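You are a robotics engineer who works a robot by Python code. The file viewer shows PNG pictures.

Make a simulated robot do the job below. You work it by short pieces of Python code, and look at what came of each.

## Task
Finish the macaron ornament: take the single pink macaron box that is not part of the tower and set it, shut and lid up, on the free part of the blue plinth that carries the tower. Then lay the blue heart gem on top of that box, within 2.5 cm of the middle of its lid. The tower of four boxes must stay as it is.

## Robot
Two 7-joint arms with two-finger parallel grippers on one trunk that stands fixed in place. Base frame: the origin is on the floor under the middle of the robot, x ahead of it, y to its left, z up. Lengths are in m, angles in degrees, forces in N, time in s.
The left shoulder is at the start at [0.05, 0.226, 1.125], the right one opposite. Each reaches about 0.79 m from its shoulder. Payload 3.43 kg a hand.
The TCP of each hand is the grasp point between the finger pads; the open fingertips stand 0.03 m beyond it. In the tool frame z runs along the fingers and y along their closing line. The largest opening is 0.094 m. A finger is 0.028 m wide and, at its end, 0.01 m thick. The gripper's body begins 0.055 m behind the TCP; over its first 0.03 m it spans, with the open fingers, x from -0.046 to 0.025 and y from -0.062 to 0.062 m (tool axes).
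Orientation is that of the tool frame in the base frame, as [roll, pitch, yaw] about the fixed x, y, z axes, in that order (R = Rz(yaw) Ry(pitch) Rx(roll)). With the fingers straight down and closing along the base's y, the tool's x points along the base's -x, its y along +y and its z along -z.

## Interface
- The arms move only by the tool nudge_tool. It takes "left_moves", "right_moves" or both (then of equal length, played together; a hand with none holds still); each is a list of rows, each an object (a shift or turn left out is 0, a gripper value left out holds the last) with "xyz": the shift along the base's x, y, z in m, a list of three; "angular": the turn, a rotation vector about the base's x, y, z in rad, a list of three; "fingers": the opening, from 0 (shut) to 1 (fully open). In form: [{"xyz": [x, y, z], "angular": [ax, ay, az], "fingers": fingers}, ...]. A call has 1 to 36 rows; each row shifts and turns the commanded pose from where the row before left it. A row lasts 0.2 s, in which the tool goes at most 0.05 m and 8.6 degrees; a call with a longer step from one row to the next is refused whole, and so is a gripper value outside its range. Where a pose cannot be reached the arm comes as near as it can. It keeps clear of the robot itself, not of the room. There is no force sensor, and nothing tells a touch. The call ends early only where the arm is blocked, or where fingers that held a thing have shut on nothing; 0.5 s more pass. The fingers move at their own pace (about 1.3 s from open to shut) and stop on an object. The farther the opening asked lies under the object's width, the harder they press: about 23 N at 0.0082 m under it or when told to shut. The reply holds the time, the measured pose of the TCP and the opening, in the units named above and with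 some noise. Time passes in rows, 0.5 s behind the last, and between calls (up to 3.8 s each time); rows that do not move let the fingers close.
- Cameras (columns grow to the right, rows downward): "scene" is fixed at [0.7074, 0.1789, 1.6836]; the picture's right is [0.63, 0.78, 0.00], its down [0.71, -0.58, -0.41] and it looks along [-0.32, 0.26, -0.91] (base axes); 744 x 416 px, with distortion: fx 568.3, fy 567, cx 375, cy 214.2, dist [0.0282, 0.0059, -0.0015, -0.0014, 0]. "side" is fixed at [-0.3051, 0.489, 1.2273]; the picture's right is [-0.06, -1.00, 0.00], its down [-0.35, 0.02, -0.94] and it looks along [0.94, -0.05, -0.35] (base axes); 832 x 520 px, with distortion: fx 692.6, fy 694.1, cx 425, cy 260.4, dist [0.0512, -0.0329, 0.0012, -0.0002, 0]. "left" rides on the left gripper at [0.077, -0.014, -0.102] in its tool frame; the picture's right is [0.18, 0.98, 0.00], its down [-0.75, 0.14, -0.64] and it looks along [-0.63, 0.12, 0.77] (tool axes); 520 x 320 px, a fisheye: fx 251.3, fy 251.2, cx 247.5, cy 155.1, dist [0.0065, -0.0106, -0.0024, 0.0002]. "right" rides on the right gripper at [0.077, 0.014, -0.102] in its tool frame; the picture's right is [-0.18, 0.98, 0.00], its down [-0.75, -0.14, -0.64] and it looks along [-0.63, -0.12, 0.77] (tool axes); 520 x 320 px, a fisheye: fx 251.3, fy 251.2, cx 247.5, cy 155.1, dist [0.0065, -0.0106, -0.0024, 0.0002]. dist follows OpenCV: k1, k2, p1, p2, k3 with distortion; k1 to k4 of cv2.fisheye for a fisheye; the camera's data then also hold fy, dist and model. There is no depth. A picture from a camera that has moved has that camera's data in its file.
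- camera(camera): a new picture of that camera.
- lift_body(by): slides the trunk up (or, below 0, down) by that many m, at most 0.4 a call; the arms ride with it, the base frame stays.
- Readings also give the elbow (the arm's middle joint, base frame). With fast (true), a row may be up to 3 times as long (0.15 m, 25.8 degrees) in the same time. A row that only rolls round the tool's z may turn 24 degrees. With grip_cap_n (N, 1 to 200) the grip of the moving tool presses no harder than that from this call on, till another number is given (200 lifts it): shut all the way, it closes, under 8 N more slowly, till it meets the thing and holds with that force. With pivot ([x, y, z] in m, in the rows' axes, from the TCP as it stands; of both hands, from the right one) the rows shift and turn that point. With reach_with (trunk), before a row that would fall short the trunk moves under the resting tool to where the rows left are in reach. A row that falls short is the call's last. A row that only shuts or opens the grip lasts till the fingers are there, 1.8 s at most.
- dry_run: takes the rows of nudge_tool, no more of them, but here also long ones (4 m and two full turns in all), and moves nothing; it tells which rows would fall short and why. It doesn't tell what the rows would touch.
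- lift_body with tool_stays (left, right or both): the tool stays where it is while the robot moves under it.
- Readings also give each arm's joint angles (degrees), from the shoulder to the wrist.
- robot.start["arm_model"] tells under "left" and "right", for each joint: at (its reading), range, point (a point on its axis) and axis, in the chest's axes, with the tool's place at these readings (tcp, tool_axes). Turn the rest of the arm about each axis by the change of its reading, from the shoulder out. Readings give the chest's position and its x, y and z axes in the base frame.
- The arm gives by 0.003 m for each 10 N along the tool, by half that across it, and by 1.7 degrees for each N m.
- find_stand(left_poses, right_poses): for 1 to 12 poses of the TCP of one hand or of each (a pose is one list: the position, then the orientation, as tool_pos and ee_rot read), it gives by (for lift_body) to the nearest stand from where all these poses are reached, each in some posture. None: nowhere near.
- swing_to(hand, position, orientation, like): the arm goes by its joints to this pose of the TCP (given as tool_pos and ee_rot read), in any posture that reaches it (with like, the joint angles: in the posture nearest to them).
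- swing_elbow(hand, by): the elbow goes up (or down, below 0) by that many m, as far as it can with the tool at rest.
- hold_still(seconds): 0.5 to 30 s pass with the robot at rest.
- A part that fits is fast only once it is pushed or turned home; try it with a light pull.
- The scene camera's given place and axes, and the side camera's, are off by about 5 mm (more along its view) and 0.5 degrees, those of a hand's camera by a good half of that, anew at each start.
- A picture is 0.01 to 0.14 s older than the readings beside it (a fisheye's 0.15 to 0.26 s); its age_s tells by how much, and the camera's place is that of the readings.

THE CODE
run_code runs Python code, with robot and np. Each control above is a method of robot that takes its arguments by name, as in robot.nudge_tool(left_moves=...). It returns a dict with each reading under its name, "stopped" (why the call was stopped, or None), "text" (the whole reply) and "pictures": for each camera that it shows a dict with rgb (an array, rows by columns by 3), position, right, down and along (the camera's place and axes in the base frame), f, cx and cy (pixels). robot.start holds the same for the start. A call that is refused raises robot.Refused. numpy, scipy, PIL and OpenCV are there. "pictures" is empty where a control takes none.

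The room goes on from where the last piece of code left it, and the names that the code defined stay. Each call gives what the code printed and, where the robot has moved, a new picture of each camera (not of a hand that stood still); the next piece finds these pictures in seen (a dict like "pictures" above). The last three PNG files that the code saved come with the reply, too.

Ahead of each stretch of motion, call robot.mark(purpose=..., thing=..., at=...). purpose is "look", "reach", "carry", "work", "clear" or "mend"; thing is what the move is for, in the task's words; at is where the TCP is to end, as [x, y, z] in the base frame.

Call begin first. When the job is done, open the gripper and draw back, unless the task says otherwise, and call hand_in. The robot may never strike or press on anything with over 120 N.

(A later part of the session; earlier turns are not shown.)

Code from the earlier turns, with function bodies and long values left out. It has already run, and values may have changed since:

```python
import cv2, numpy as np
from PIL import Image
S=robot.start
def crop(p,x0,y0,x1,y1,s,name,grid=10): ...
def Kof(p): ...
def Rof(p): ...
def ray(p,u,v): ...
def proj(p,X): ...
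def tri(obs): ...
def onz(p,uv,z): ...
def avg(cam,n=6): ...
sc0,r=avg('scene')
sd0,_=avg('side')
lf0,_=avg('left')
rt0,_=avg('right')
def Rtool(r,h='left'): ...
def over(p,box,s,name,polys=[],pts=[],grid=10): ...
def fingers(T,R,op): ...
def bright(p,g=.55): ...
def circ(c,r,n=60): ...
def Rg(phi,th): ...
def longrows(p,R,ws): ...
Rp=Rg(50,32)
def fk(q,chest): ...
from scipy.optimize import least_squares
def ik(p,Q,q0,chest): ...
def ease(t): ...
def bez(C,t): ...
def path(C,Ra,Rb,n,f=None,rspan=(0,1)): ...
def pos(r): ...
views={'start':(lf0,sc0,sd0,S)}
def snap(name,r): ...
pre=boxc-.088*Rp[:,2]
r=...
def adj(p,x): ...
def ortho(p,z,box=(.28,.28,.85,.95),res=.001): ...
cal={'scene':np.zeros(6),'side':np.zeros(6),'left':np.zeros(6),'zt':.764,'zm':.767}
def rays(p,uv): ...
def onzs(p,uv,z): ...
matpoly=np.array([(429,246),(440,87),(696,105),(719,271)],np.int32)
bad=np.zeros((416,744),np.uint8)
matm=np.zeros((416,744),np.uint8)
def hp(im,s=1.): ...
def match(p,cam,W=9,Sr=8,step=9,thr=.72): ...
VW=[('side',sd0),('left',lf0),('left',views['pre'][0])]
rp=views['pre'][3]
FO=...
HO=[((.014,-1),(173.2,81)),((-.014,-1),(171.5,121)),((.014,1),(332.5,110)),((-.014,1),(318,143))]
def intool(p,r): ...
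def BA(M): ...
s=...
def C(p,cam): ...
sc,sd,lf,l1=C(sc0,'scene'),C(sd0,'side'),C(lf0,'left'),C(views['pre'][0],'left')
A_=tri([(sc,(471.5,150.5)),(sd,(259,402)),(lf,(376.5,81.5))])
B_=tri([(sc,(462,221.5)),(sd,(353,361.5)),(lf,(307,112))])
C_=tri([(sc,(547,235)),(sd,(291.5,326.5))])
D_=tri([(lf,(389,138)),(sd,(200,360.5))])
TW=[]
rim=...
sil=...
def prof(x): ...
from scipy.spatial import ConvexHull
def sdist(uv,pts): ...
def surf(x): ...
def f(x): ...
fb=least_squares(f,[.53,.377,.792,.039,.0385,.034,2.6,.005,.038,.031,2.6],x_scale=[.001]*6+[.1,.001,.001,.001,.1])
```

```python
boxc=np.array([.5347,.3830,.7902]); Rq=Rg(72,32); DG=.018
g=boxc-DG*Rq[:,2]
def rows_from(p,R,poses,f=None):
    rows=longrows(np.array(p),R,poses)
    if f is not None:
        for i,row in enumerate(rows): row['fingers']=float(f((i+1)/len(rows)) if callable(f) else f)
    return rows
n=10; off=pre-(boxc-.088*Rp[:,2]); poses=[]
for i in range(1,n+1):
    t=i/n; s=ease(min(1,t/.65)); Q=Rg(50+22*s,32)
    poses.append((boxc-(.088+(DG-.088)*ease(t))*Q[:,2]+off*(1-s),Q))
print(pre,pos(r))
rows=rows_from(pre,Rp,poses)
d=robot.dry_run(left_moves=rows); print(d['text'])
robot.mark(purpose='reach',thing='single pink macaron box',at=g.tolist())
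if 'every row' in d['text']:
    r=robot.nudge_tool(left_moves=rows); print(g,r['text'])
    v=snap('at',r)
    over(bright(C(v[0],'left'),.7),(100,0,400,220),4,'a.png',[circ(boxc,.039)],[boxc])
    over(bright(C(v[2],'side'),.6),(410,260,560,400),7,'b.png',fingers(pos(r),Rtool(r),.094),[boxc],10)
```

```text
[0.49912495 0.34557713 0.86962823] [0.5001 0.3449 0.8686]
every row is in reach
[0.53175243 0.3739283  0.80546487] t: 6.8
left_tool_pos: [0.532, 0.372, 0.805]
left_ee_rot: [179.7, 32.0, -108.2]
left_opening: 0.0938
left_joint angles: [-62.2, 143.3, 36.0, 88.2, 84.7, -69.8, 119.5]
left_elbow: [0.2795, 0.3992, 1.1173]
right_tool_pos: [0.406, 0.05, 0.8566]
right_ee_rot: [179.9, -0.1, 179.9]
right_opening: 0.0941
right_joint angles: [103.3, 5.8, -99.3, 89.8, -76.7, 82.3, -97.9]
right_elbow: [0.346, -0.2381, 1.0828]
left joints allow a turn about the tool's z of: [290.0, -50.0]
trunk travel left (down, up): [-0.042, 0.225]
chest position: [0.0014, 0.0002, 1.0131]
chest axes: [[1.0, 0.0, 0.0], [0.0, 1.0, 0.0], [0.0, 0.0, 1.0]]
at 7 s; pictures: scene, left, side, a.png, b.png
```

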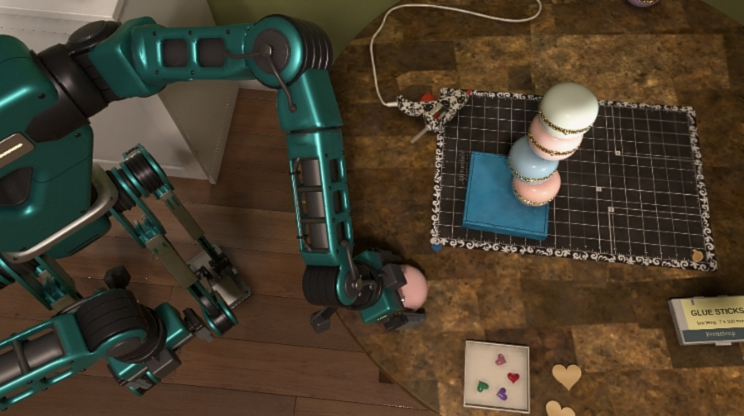

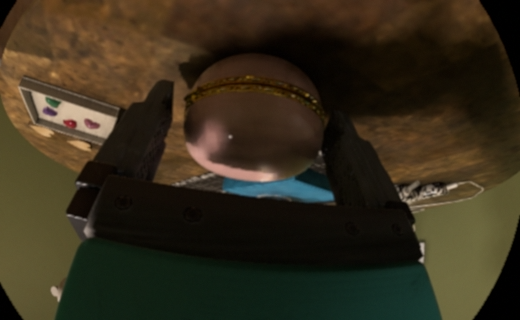

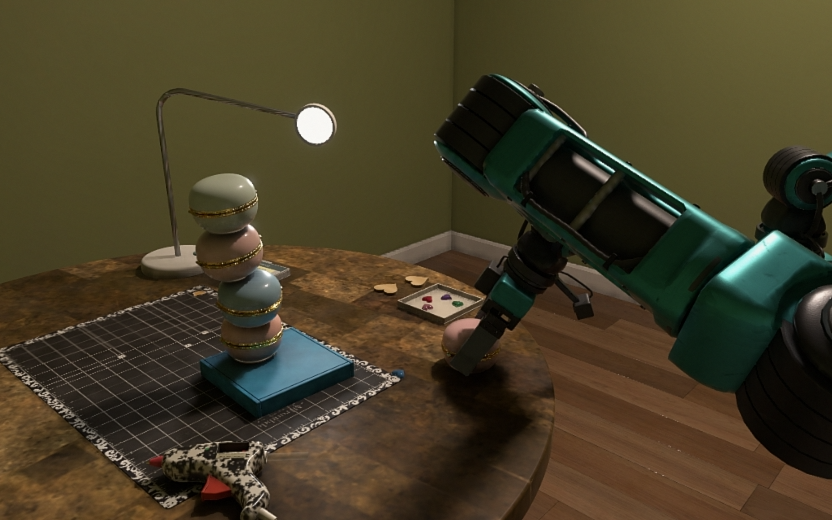

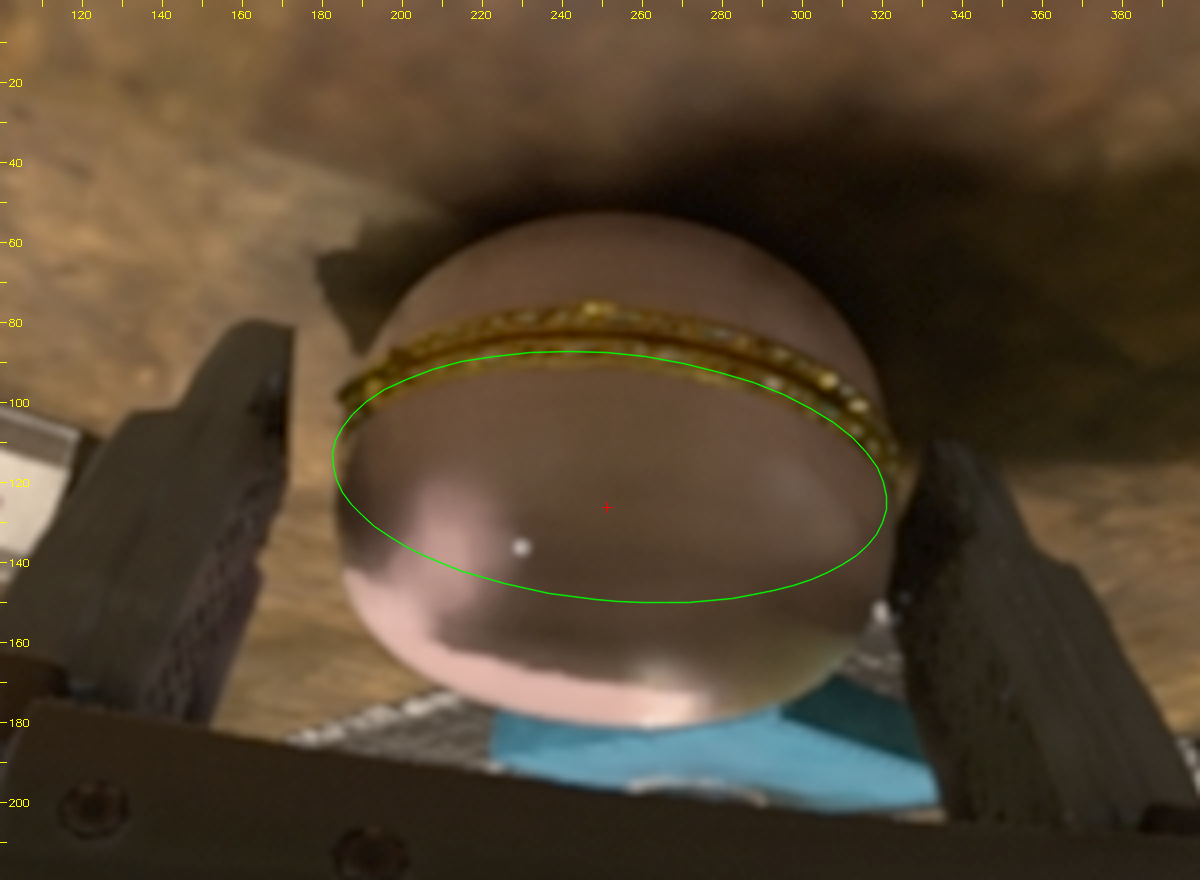

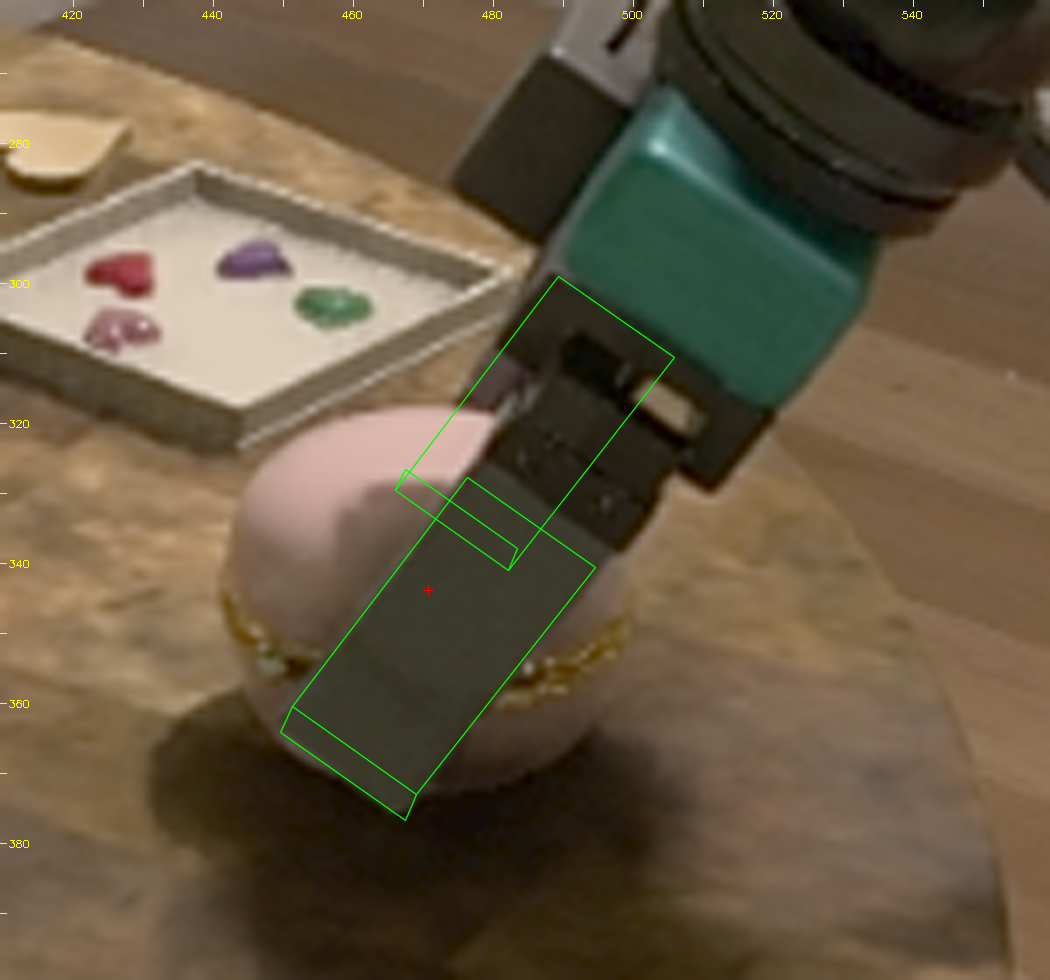

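```python
dl=.0012*Rq[:,1]+np.array([.0003,.001,-.001])
robot.mark(purpose='reach',thing='single pink macaron box',at=(g+dl).tolist())
r=robot.nudge_tool(left_moves=[{'xyz':dl.tolist(),'fingers':.92},{'fingers':0.}],grip_cap_n=18); print(r['text'])
rg_=r; snap('grip',r)
if .070<r['left_opening']<.085:
    robot.mark(purpose='carry',thing='single pink macaron box',at=(g+dl+[0,0,.014]).tolist())
    rows,_=path([[0,0,0],[0,0,.014]],Rq,Rq,4)
    r=robot.nudge_tool(left_moves=rows); print(r['text'])
    v=snap('lift',r)
    Image.fromarray(np.hstack([cv2.resize(bright(views[k][0],.6)['rgb'][30:210,140:370],None,fx=3,fy=3,interpolation=cv2.INTER_CUBIC) for k in ('grip','lift')])).save('a.png')
    Image.fromarray(np.hstack([cv2.resize(bright(views[k][2],.6)['rgb'][280:400,420:530],None,fx=6,fy=6,interpolation=cv2.INTER_CUBIC) for k in ('grip','lift')])).save('b.png')
```

```text
t: 7.9
left_tool_pos: [0.5326, 0.3751, 0.8046]
left_ee_rot: [179.8, 31.9, -108.1]
left_opening: 0.0779
left_joint angles: [-62.3, 143.1, 35.8, 88.3, 84.5, -69.6, 119.6]
left_elbow: [0.2789, 0.3997, 1.1176]
right_tool_pos: [0.406, 0.05, 0.8565]
right_ee_rot: [179.9, -0.1, 179.9]
right_opening: 0.0941
right_joint angles: [103.3, 5.8, -99.3, 89.8, -76.7, 82.3, -97.9]
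right_elbow: [0.345, -0.2372, 1.0823]
left joints allow a turn about the tool's z of: [290.0, -50.0]
trunk travel left (down, up): [-0.042, 0.225]
chest position: [0.0014, 0.0002, 1.0131]
chest axes: [[1.0, 0.0, 0.0], [0.0, 1.0, 0.0], [0.0, 0.0, 1.0]]
t: 9.2
left_tool_pos: [0.5326, 0.3742, 0.817]
left_ee_rot: [179.9, 31.9, -108.2]
left_opening: 0.0779
left_joint angles: [-60.5, 142.7, 36.0, 88.7, 85.4, -70.8, 118.3]
left_elbow: [0.2749, 0.3991, 1.1217]
right_tool_pos: [0.4061, 0.05, 0.8565]
right_ee_rot: [179.9, -0.1, 179.9]
right_opening: 0.0941
right_joint angles: [103.3, 5.8, -99.3, 89.8, -76.7, 82.3, -97.9]
right_elbow: [0.345, -0.2372, 1.0823]
left joints allow a turn about the tool's z of: [290.0, -50.0]
trunk travel left (down, up): [-0.042, 0.225]
chest position: [0.0015, 0.0003, 1.0131]
chest axes: [[1.0, 0.0, -0.0001], [0.0, 1.0, -0.0001], [0.0001, 0.0001, 1.0]]
at 9 s; pictures: scene, left, side, a.png, b.png
```

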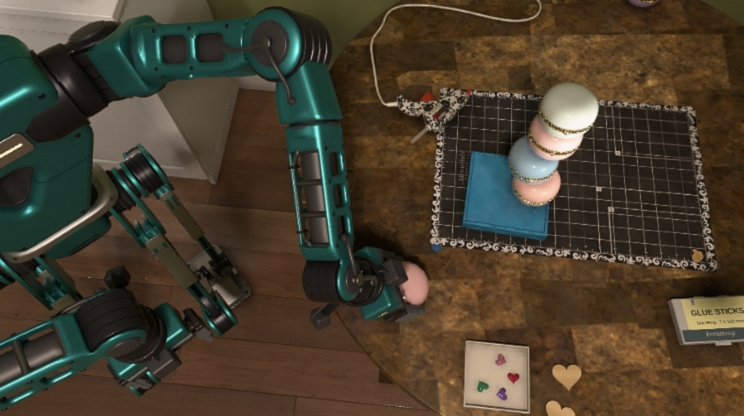

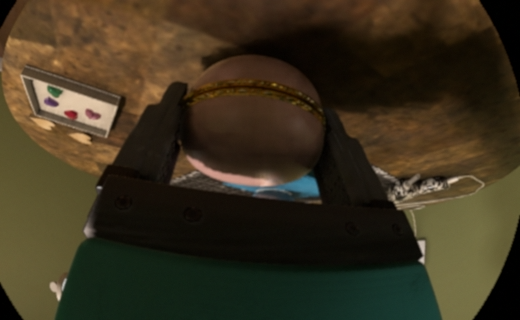

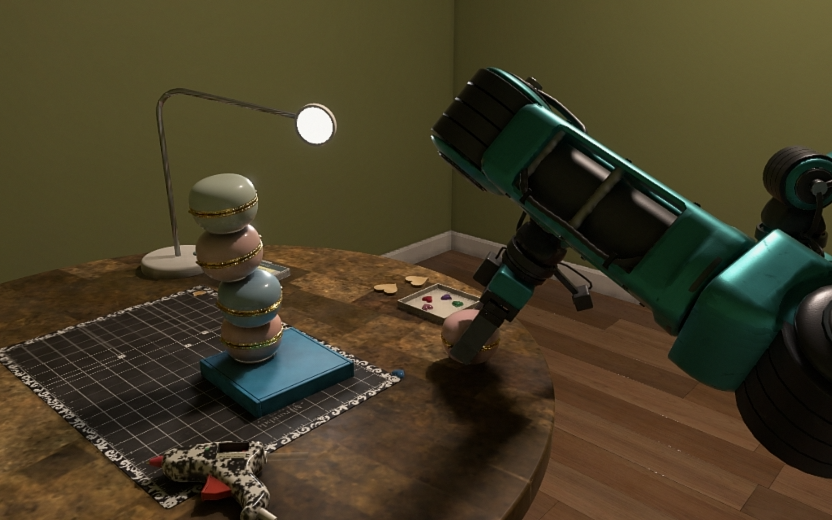

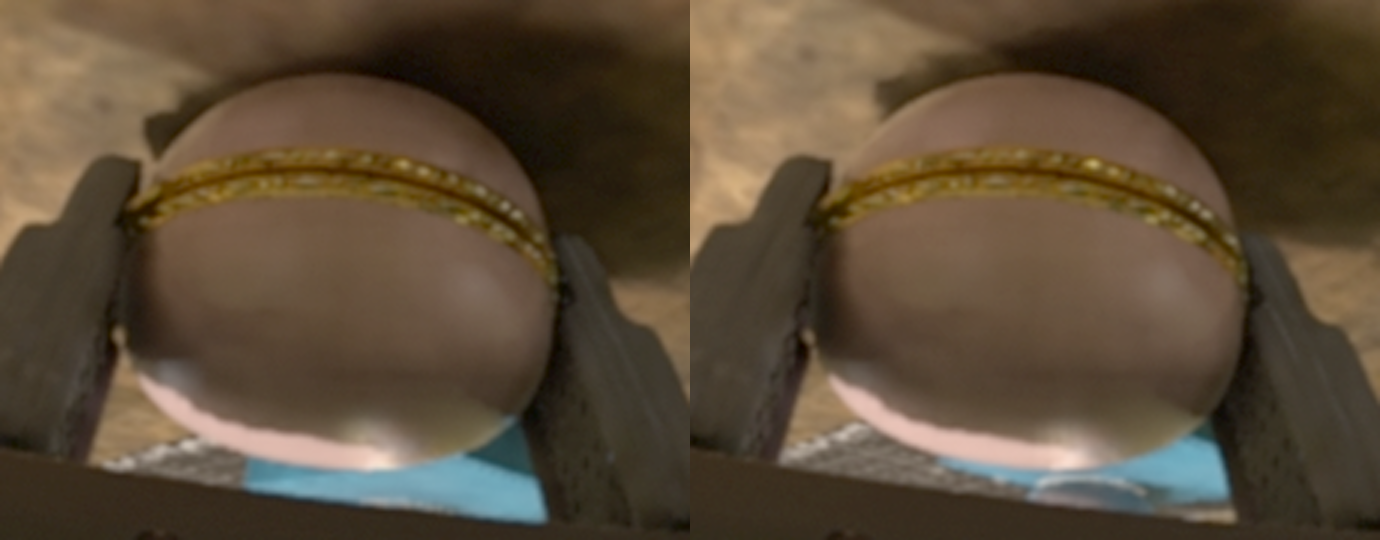

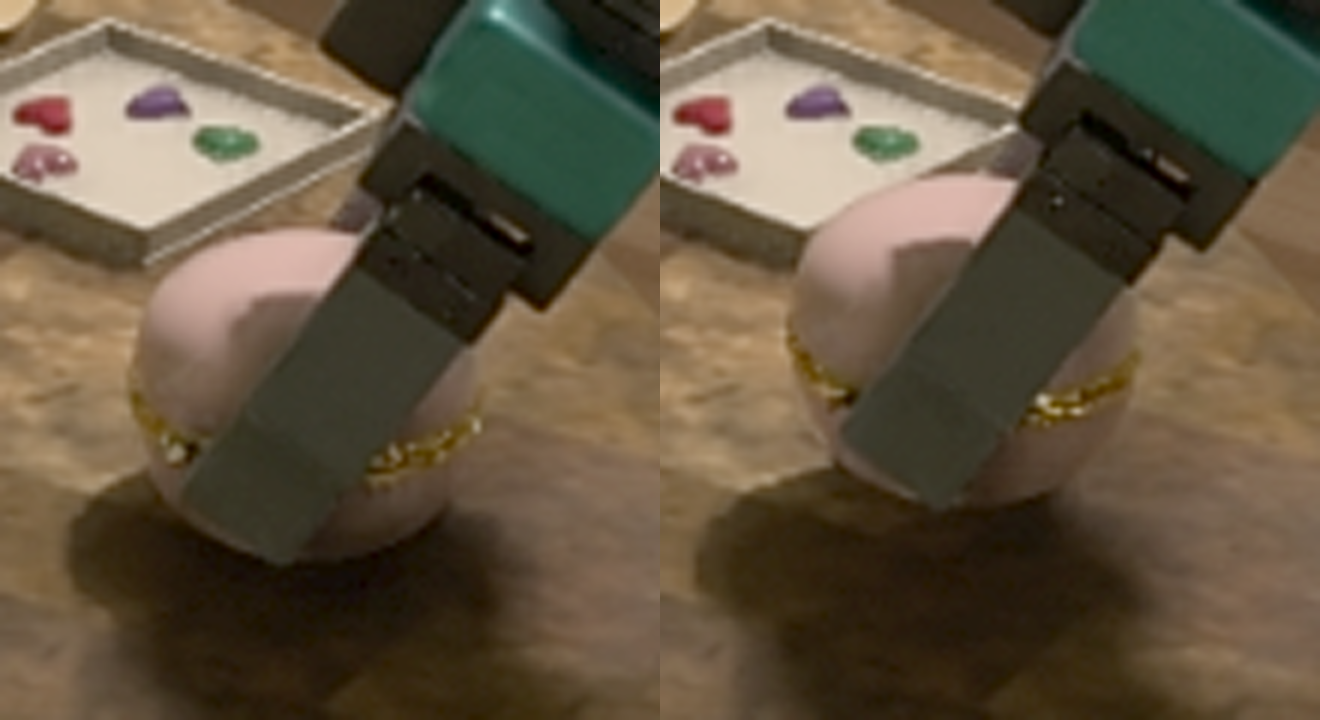

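```python
PA,PB,PC,PD=[np.array(a[0]) for a in (A_,B_,C_,D_)]
e1=(PC-PB)*[1,1,0];e1/=np.linalg.norm(e1);e2=(PA-PB)*[1,1,0];e2/=np.linalg.norm(e2)
tg=PB+.036*e1+.037*e2; tg[2]=.7897+.0228
boff=np.array([.0026,.0081,.7897-.8045])
place=tg-boff; hov=place+[0,0,.007]
p0=pos(r)
rows,poses=path([p0,p0+[0,.02,.04],hov+[0,-.03,.018],hov],Rq,Rq,15)
for p,_ in poses: print((p+boff).round(3),[round(float(np.linalg.norm(p+boff-t)),3) for t in TW[:2]])
d=robot.dry_run(left_moves=rows); print(d['text'])
robot.mark(purpose='carry',thing='single pink macaron box',at=place.tolist())
if 'every row' in d['text']:
    r=robot.nudge_tool(left_moves=rows); print(hov,r['text'])
    v=snap('hov',r); PL=[PA,PB,PC,PD,PA]
    over(bright(C(v[0],'left'),.6),(100,0,400,220),4,'a.png',[circ(pos(r)+boff,.039),PL],[])
    over(bright(C(v[2],'side'),.6),(190,220,430,420),5,'b.png',[circ(pos(r)+boff,.039),circ([*tg[:2],.7838],.026),PL],[],10)
    over(bright(C(v[1],'scene'),.7),(410,110,600,270),6,'c.png',[circ(pos(r)+boff,.039),PL],[],10)
```

```text
[0.535 0.383 0.804] [0.292, 0.294]
[0.535 0.386 0.808] [0.289, 0.29]
[0.534 0.393 0.813] [0.283, 0.282]
[0.533 0.404 0.819] [0.272, 0.27]
[0.531 0.421 0.825] [0.255, 0.252]
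[0.528 0.443 0.829] [0.233, 0.229]
[0.524 0.469 0.832] [0.208, 0.203]
[0.52  0.497 0.833] [0.181, 0.176]
[0.517 0.523 0.832] [0.156, 0.15]
[0.514 0.547 0.83 ] [0.133, 0.129]
[0.511 0.565 0.828] [0.115, 0.113]
[0.51  0.578 0.825] [0.103, 0.103]
[0.51  0.586 0.822] [0.095, 0.097]
[0.509 0.59  0.82 ] [0.091, 0.095]
[0.509 0.591 0.82 ] [0.09, 0.094]
every row is in reach
[0.50678722 0.58320287 0.8343    ] t: 10.9
left_tool_pos: [0.5223, 0.448, 0.846]
left_ee_rot: [179.9, 31.8, -108.3]
left_opening: 0.0554
left_joint angles: [-54.2, 133.5, 32.5, 87.5, 84.1, -70.3, 107.4]
left_elbow: [0.2391, 0.4402, 1.1283]
right_tool_pos: [0.4061, 0.0498, 0.8565]
right_ee_rot: [179.8, -0.1, 179.9]
right_opening: 0.0941
right_joint angles: [103.2, 5.8, -99.3, 89.8, -76.7, 82.3, -97.9]
right_elbow: [0.3492, -0.2388, 1.0809]
left joints allow a turn about the tool's z of: [280.0, -60.0]
trunk travel left (down, up): [-0.042, 0.225]
chest position: [0.0014, 0.0001, 1.0131]
chest axes: [[1.0, 0.0, 0.0], [0.0, 1.0, 0.0002], [0.0, -0.0002, 1.0]]
stopped in row 7 (left hand): the held thing left the tool; the commanded pose is now the measured one
at 11 s; pictures: scene, left, side, a.png, b.png, c.png
```

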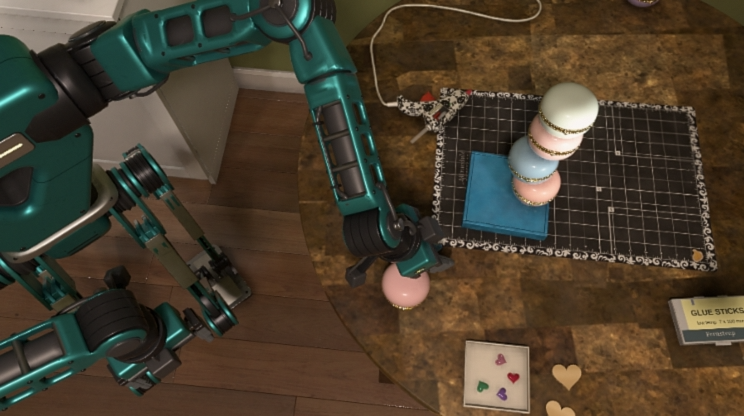

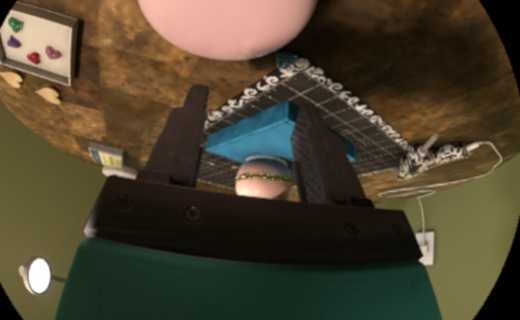

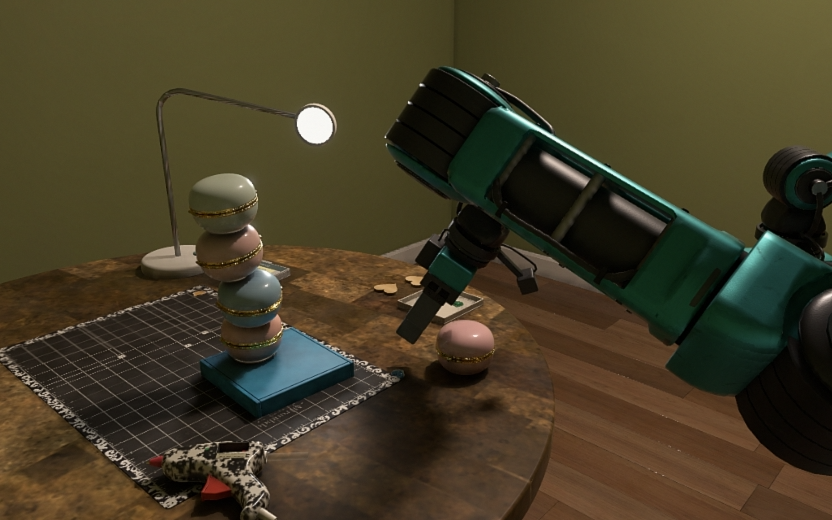

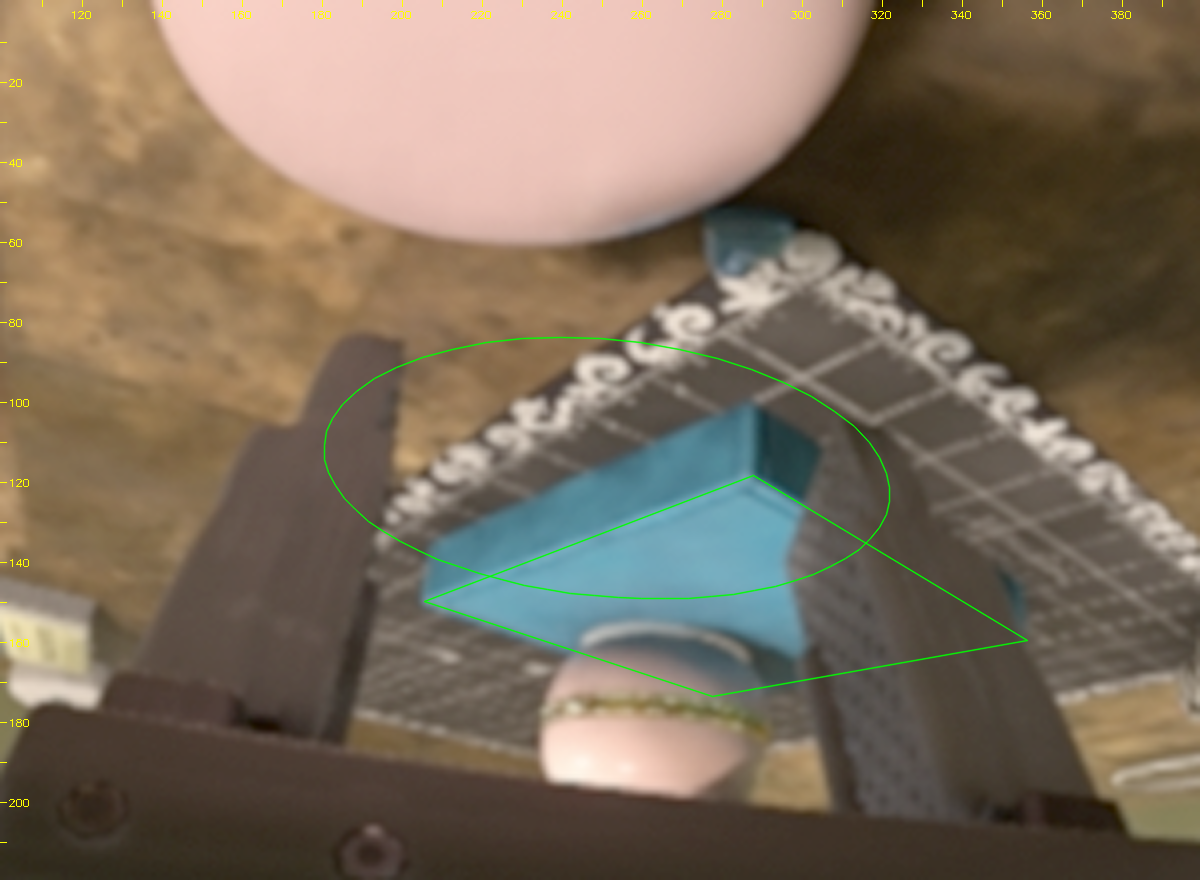

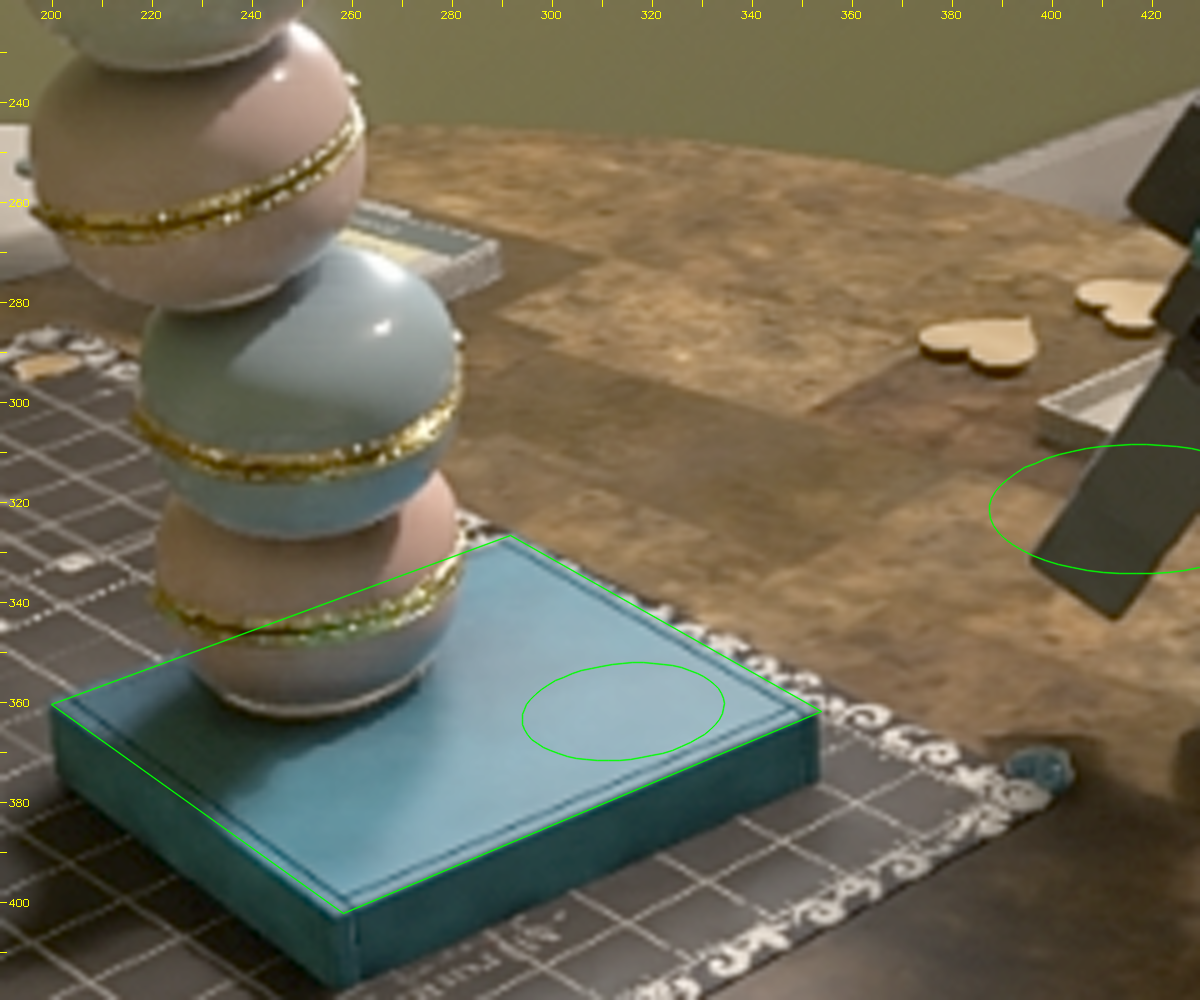

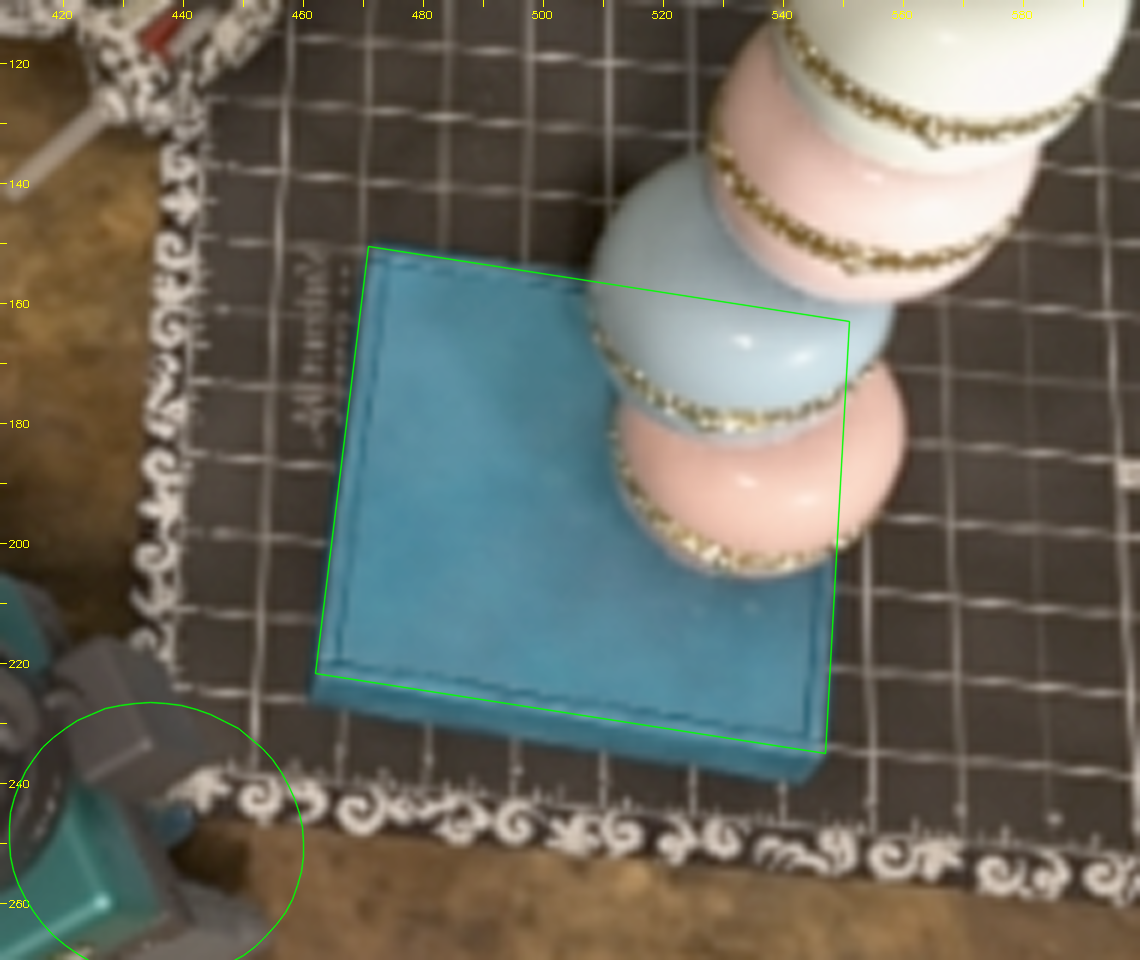

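```python
v=views['hov']; rt2,_=avg('right')
over(bright(v[2],.7),(425,305,510,390),11,'a.png',[],[],5)
over(bright(v[1],.7),(370,245,442,320),12,'b.png',[],[],5)
over(bright(v[0],.6),(255,35,325,90),14,'c.png',[],[],5)
```

```text
at 12 s; pictures: a.png, b.png, c.png
```

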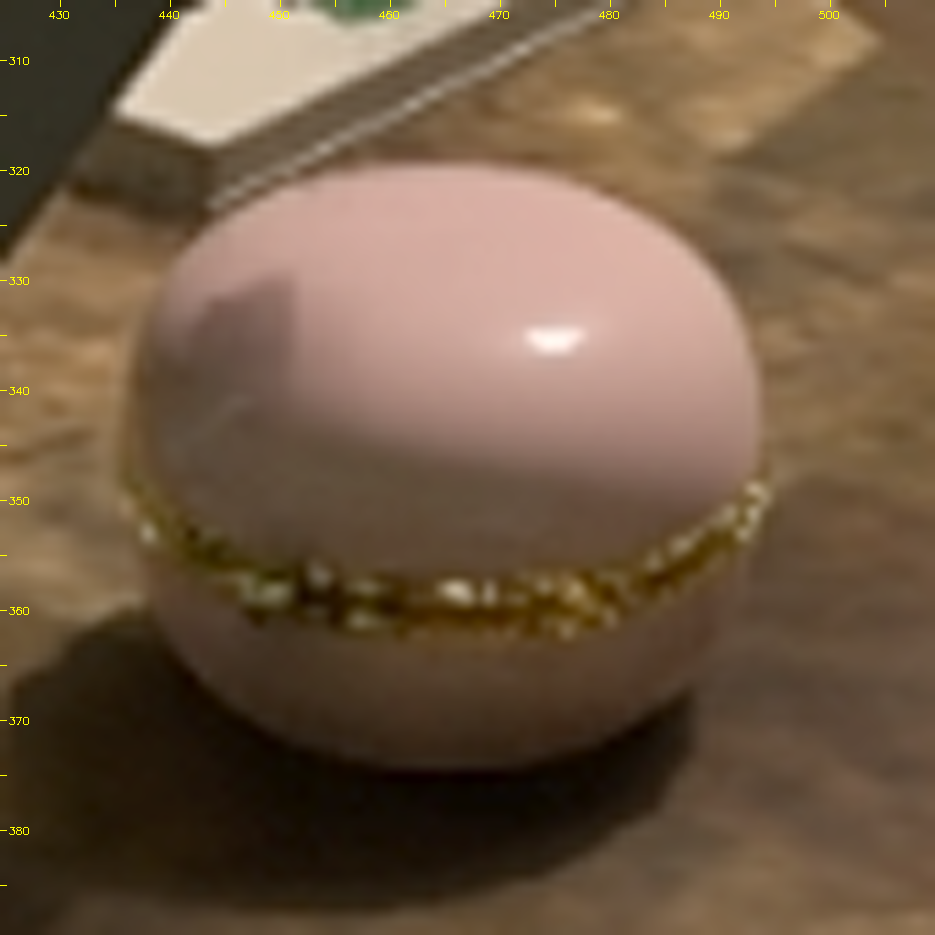

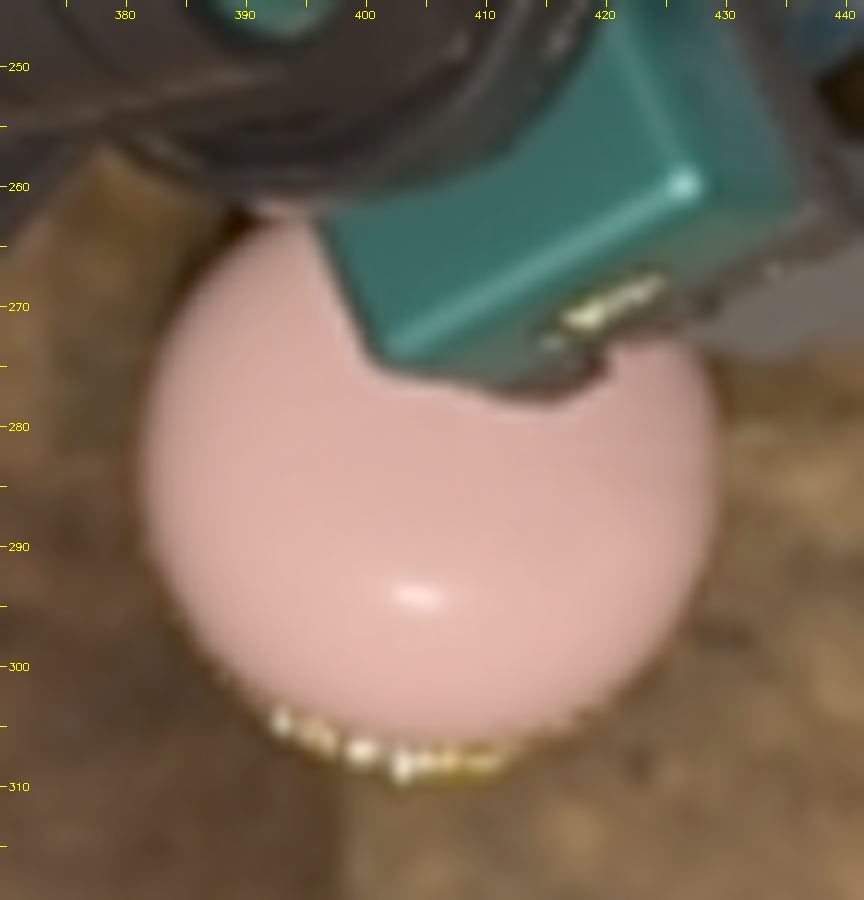

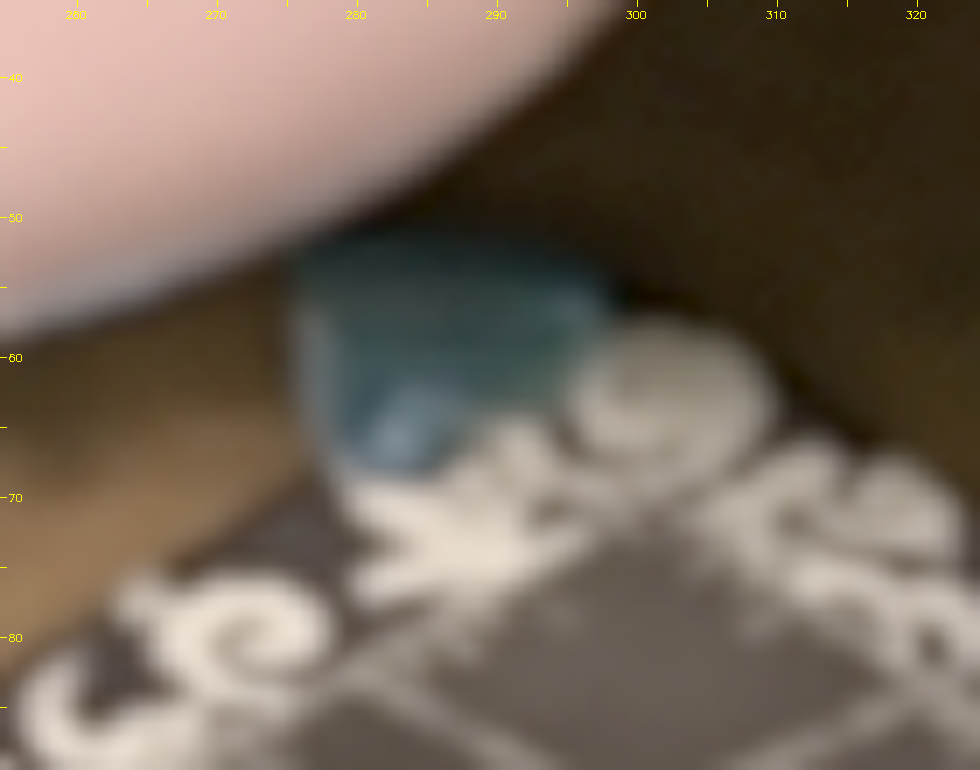

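```python
l2=C(v[0],'left')
b_old=tri([(sc,(403.3,288.5)),(sd,(470.8,344.5))])[0]; b_new=tri([(sc,(405.4,283.0)),(sd,(465.1,346.3))])[0]
print(b_old,b_new)
boxc2=np.array([.5342,.3833,.7897])+(b_new-b_old)*[1,1,0]; print(boxc2)
print('clasp',onz(sd,(449,358.5),.7897)-boxc2,'hinge',onz(sc,(406,308.3),.7897)-boxc2)
def boxsurf(c): x=fb.x.copy();x[:3]=c;return surf(x)
def dbox(Pts,T,R,lo,hi):
    q=(Pts-T)@R; return np.linalg.norm(np.maximum(0,np.maximum(np.array(lo)-q,q-np.array(hi))),axis=1).min()
def clear(Pts,T,R,op):
    fs=min(dbox(Pts,T,R,[-.014,op/2,-.06],[.014,op/2+.016,.03]),dbox(Pts,T,R,[-.014,-op/2-.016,-.06],[.014,-op/2,.03]))
    bd=min(dbox(Pts,T,R,[-.046,-.064,-.12],[.027,.064,-.055]),dbox(Pts,T,R,[-.055,-.06,-.25],[.055,.06,-.11]),dbox(Pts,T,R,[.06,-.035,-.14],[.11,.01,-.09]))
    return round(float(fs),4),round(float(bd),4)
Rq=Rg(81,27); DG=.0105; g=boxc2-DG*Rq[:,2]
p0=pos(r); Ra=Rtool(r)
rows,poses=path([p0,p0+[0,-.015,.045],g-.10*Rq[:,2],g-.05*Rq[:,2],g],Ra,Rq,17,f=1.,rspan=(0,.6))
Bs=boxsurf(boxc2)
for i,(p,Q) in enumerate(poses): print(i,p.round(3),clear(Bs,p,Q,.055 if i<6 else .094))
print('tip low',(g+Rq@[.014,0,.03])[2])
print(robot.dry_run(left_moves=rows)['text'])
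over(bright(l2,.6),(100,0,400,220),4,'a.png',[circ(boxc2+[0,0,z],r_) for r_,z in prof(fb.x)[25::3]],[])
```

```text
[0.5337 0.3833 0.7898] [0.5288 0.3918 0.7899]
[0.5293 0.3918 0.7897]
clasp [-0.03282265  0.0240015   0.        ] hinge [ 0.03197779 -0.02601138  0.        ]
0 [0.522 0.447 0.848] (0.0183, 0.0598)
1 [0.522 0.445 0.852] (0.0191, 0.0648)
2 [0.522 0.44  0.859] (0.0195, 0.0718)
3 [0.522 0.433 0.866] (0.0201, 0.0792)
4 [0.522 0.422 0.871] (0.0214, 0.086)
5 [0.522 0.409 0.875] (0.0226, 0.0915)
6 [0.522 0.396 0.875] (0.0275, 0.0949)
7 [0.523 0.385 0.872] (0.026, 0.0956)
8 [0.523 0.376 0.866] (0.023, 0.0932)
9 [0.524 0.371 0.857] (0.0188, 0.0873)
10 [0.525 0.37  0.846] (0.0138, 0.0782)
11 [0.526 0.372 0.835] (0.0096, 0.067)
12 [0.527 0.376 0.824] (0.0081, 0.0552)
13 [0.527 0.38  0.814] (0.0081, 0.0444)
14 [0.528 0.384 0.806] (0.0081, 0.0357)
15 [0.528 0.386 0.801] (0.0081, 0.0301)
16 [0.529 0.387 0.799] (0.0081, 0.0281)
tip low 0.7659695057819732
every row is in reach
at 12 s; pictures: scene, left, side, a.png
```

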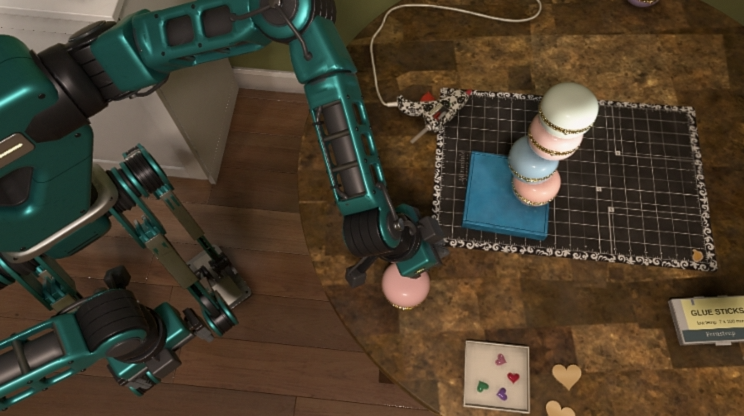

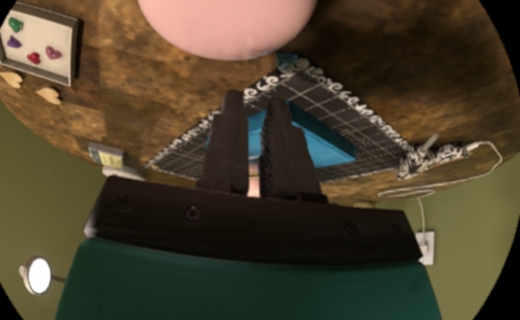

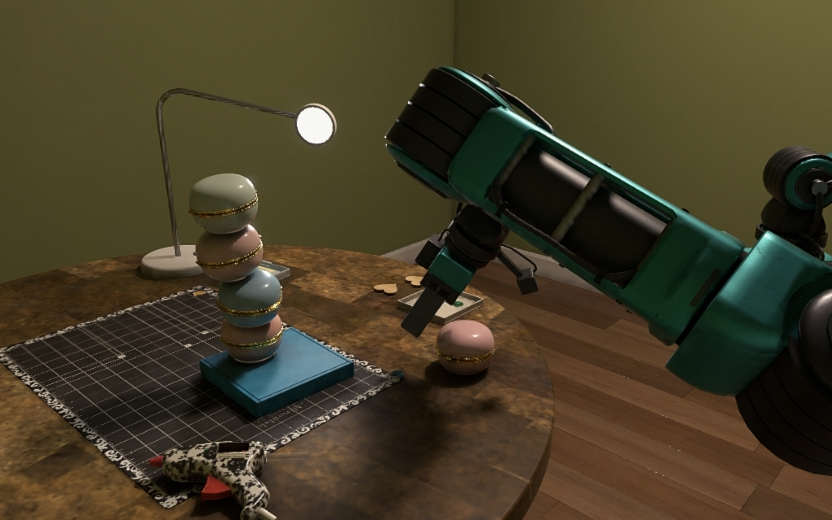

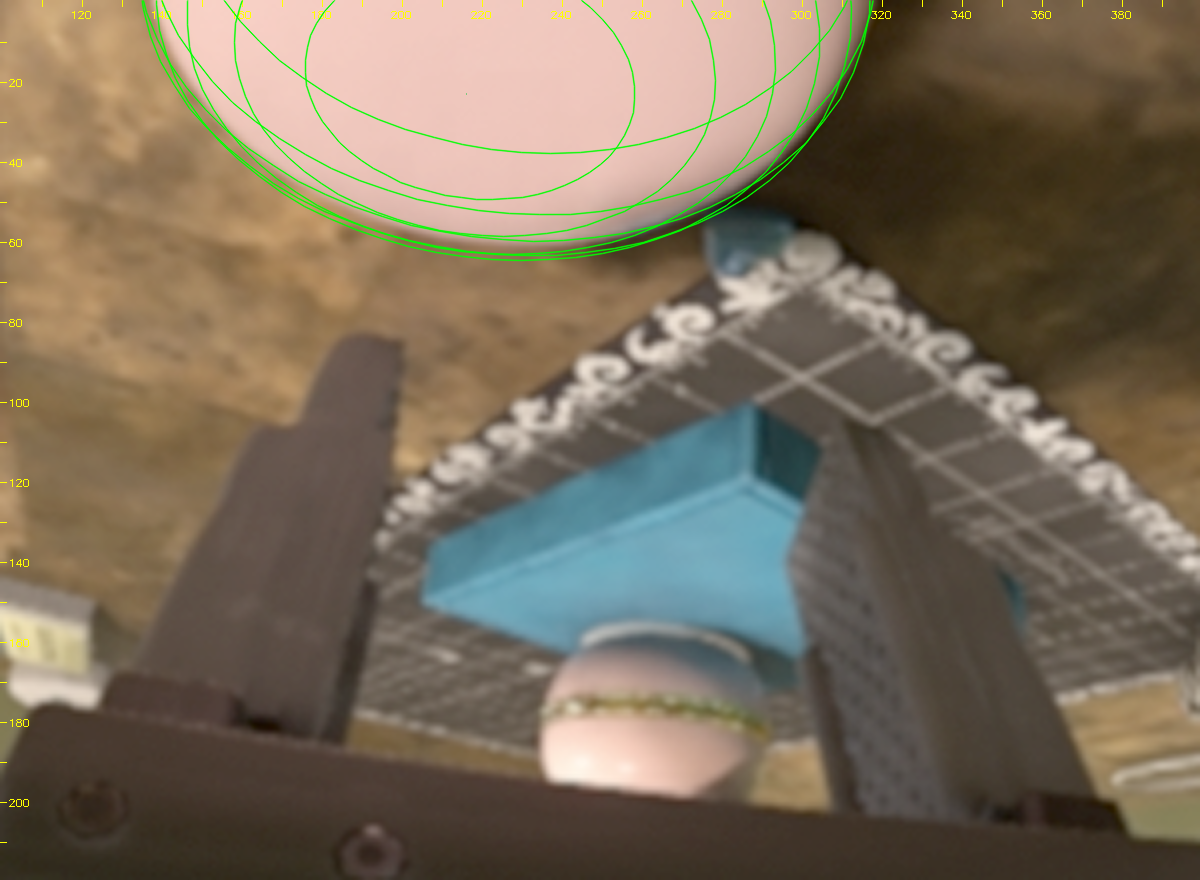

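```python
rows,poses=path([p0,p0+[0,-.015,.048],g-.105*Rq[:,2],g-.05*Rq[:,2],g],Ra,Rq,18,f=1.,rspan=(0,.6))
cl=[clear(Bs,p,Q,float(np.clip(((i+1)*.2-.6)/1.3,0,1))*.094)[0] for i,(p,Q) in enumerate(poses)]; print(cl)
if min(cl)>.006:
    robot.mark(purpose='mend',thing='single pink macaron box',at=g.tolist())
    r=robot.nudge_tool(left_moves=rows,grip_cap_n=200); print(g,r['text'])
    v=snap('at2',r)
    over(bright(C(v[0],'left'),.6),(100,0,400,220),4,'a.png',[circ(boxc2,.039)]+fingers(pos(r),Rtool(r),.0955),[boxc2])
    over(bright(C(v[2],'side'),.6),(410,260,560,400),7,'b.png',fingers(pos(r),Rtool(r),.094),[boxc2,boxc2+.039*Rq[:,1]],10)
```

```text
[0.0188, 0.0194, 0.0197, 0.0203, 0.0218, 0.0238, 0.0253, 0.0255, 0.0251, 0.023, 0.0181, 0.0128, 0.0091, 0.008, 0.0081, 0.0081, 0.0081, 0.0081]
[0.52855429 0.38709179 0.79905557] t: 16.0
left_tool_pos: [0.5283, 0.3888, 0.8002]
left_ee_rot: [180.0, 26.8, -99.1]
left_opening: 0.094
left_joint angles: [-63.0, 141.8, 35.8, 83.5, 91.9, -70.0, 119.7]
left_elbow: [0.2759, 0.4033, 1.1115]
right_tool_pos: [0.406, 0.05, 0.8565]
right_ee_rot: [179.9, -0.1, 179.9]
right_opening: 0.0941
right_joint angles: [103.2, 5.8, -99.3, 89.8, -76.7, 82.3, -97.9]
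right_elbow: [0.3492, -0.2388, 1.0809]
left joints allow a turn about the tool's z of: [290.0, -50.0]
trunk travel left (down, up): [-0.042, 0.225]
chest position: [0.0014, 0.0002, 1.0131]
chest axes: [[1.0, 0.0, 0.0], [0.0, 1.0, 0.0], [0.0, 0.0, 1.0]]
at 16 s; pictures: scene, left, side, a.png, b.png
```

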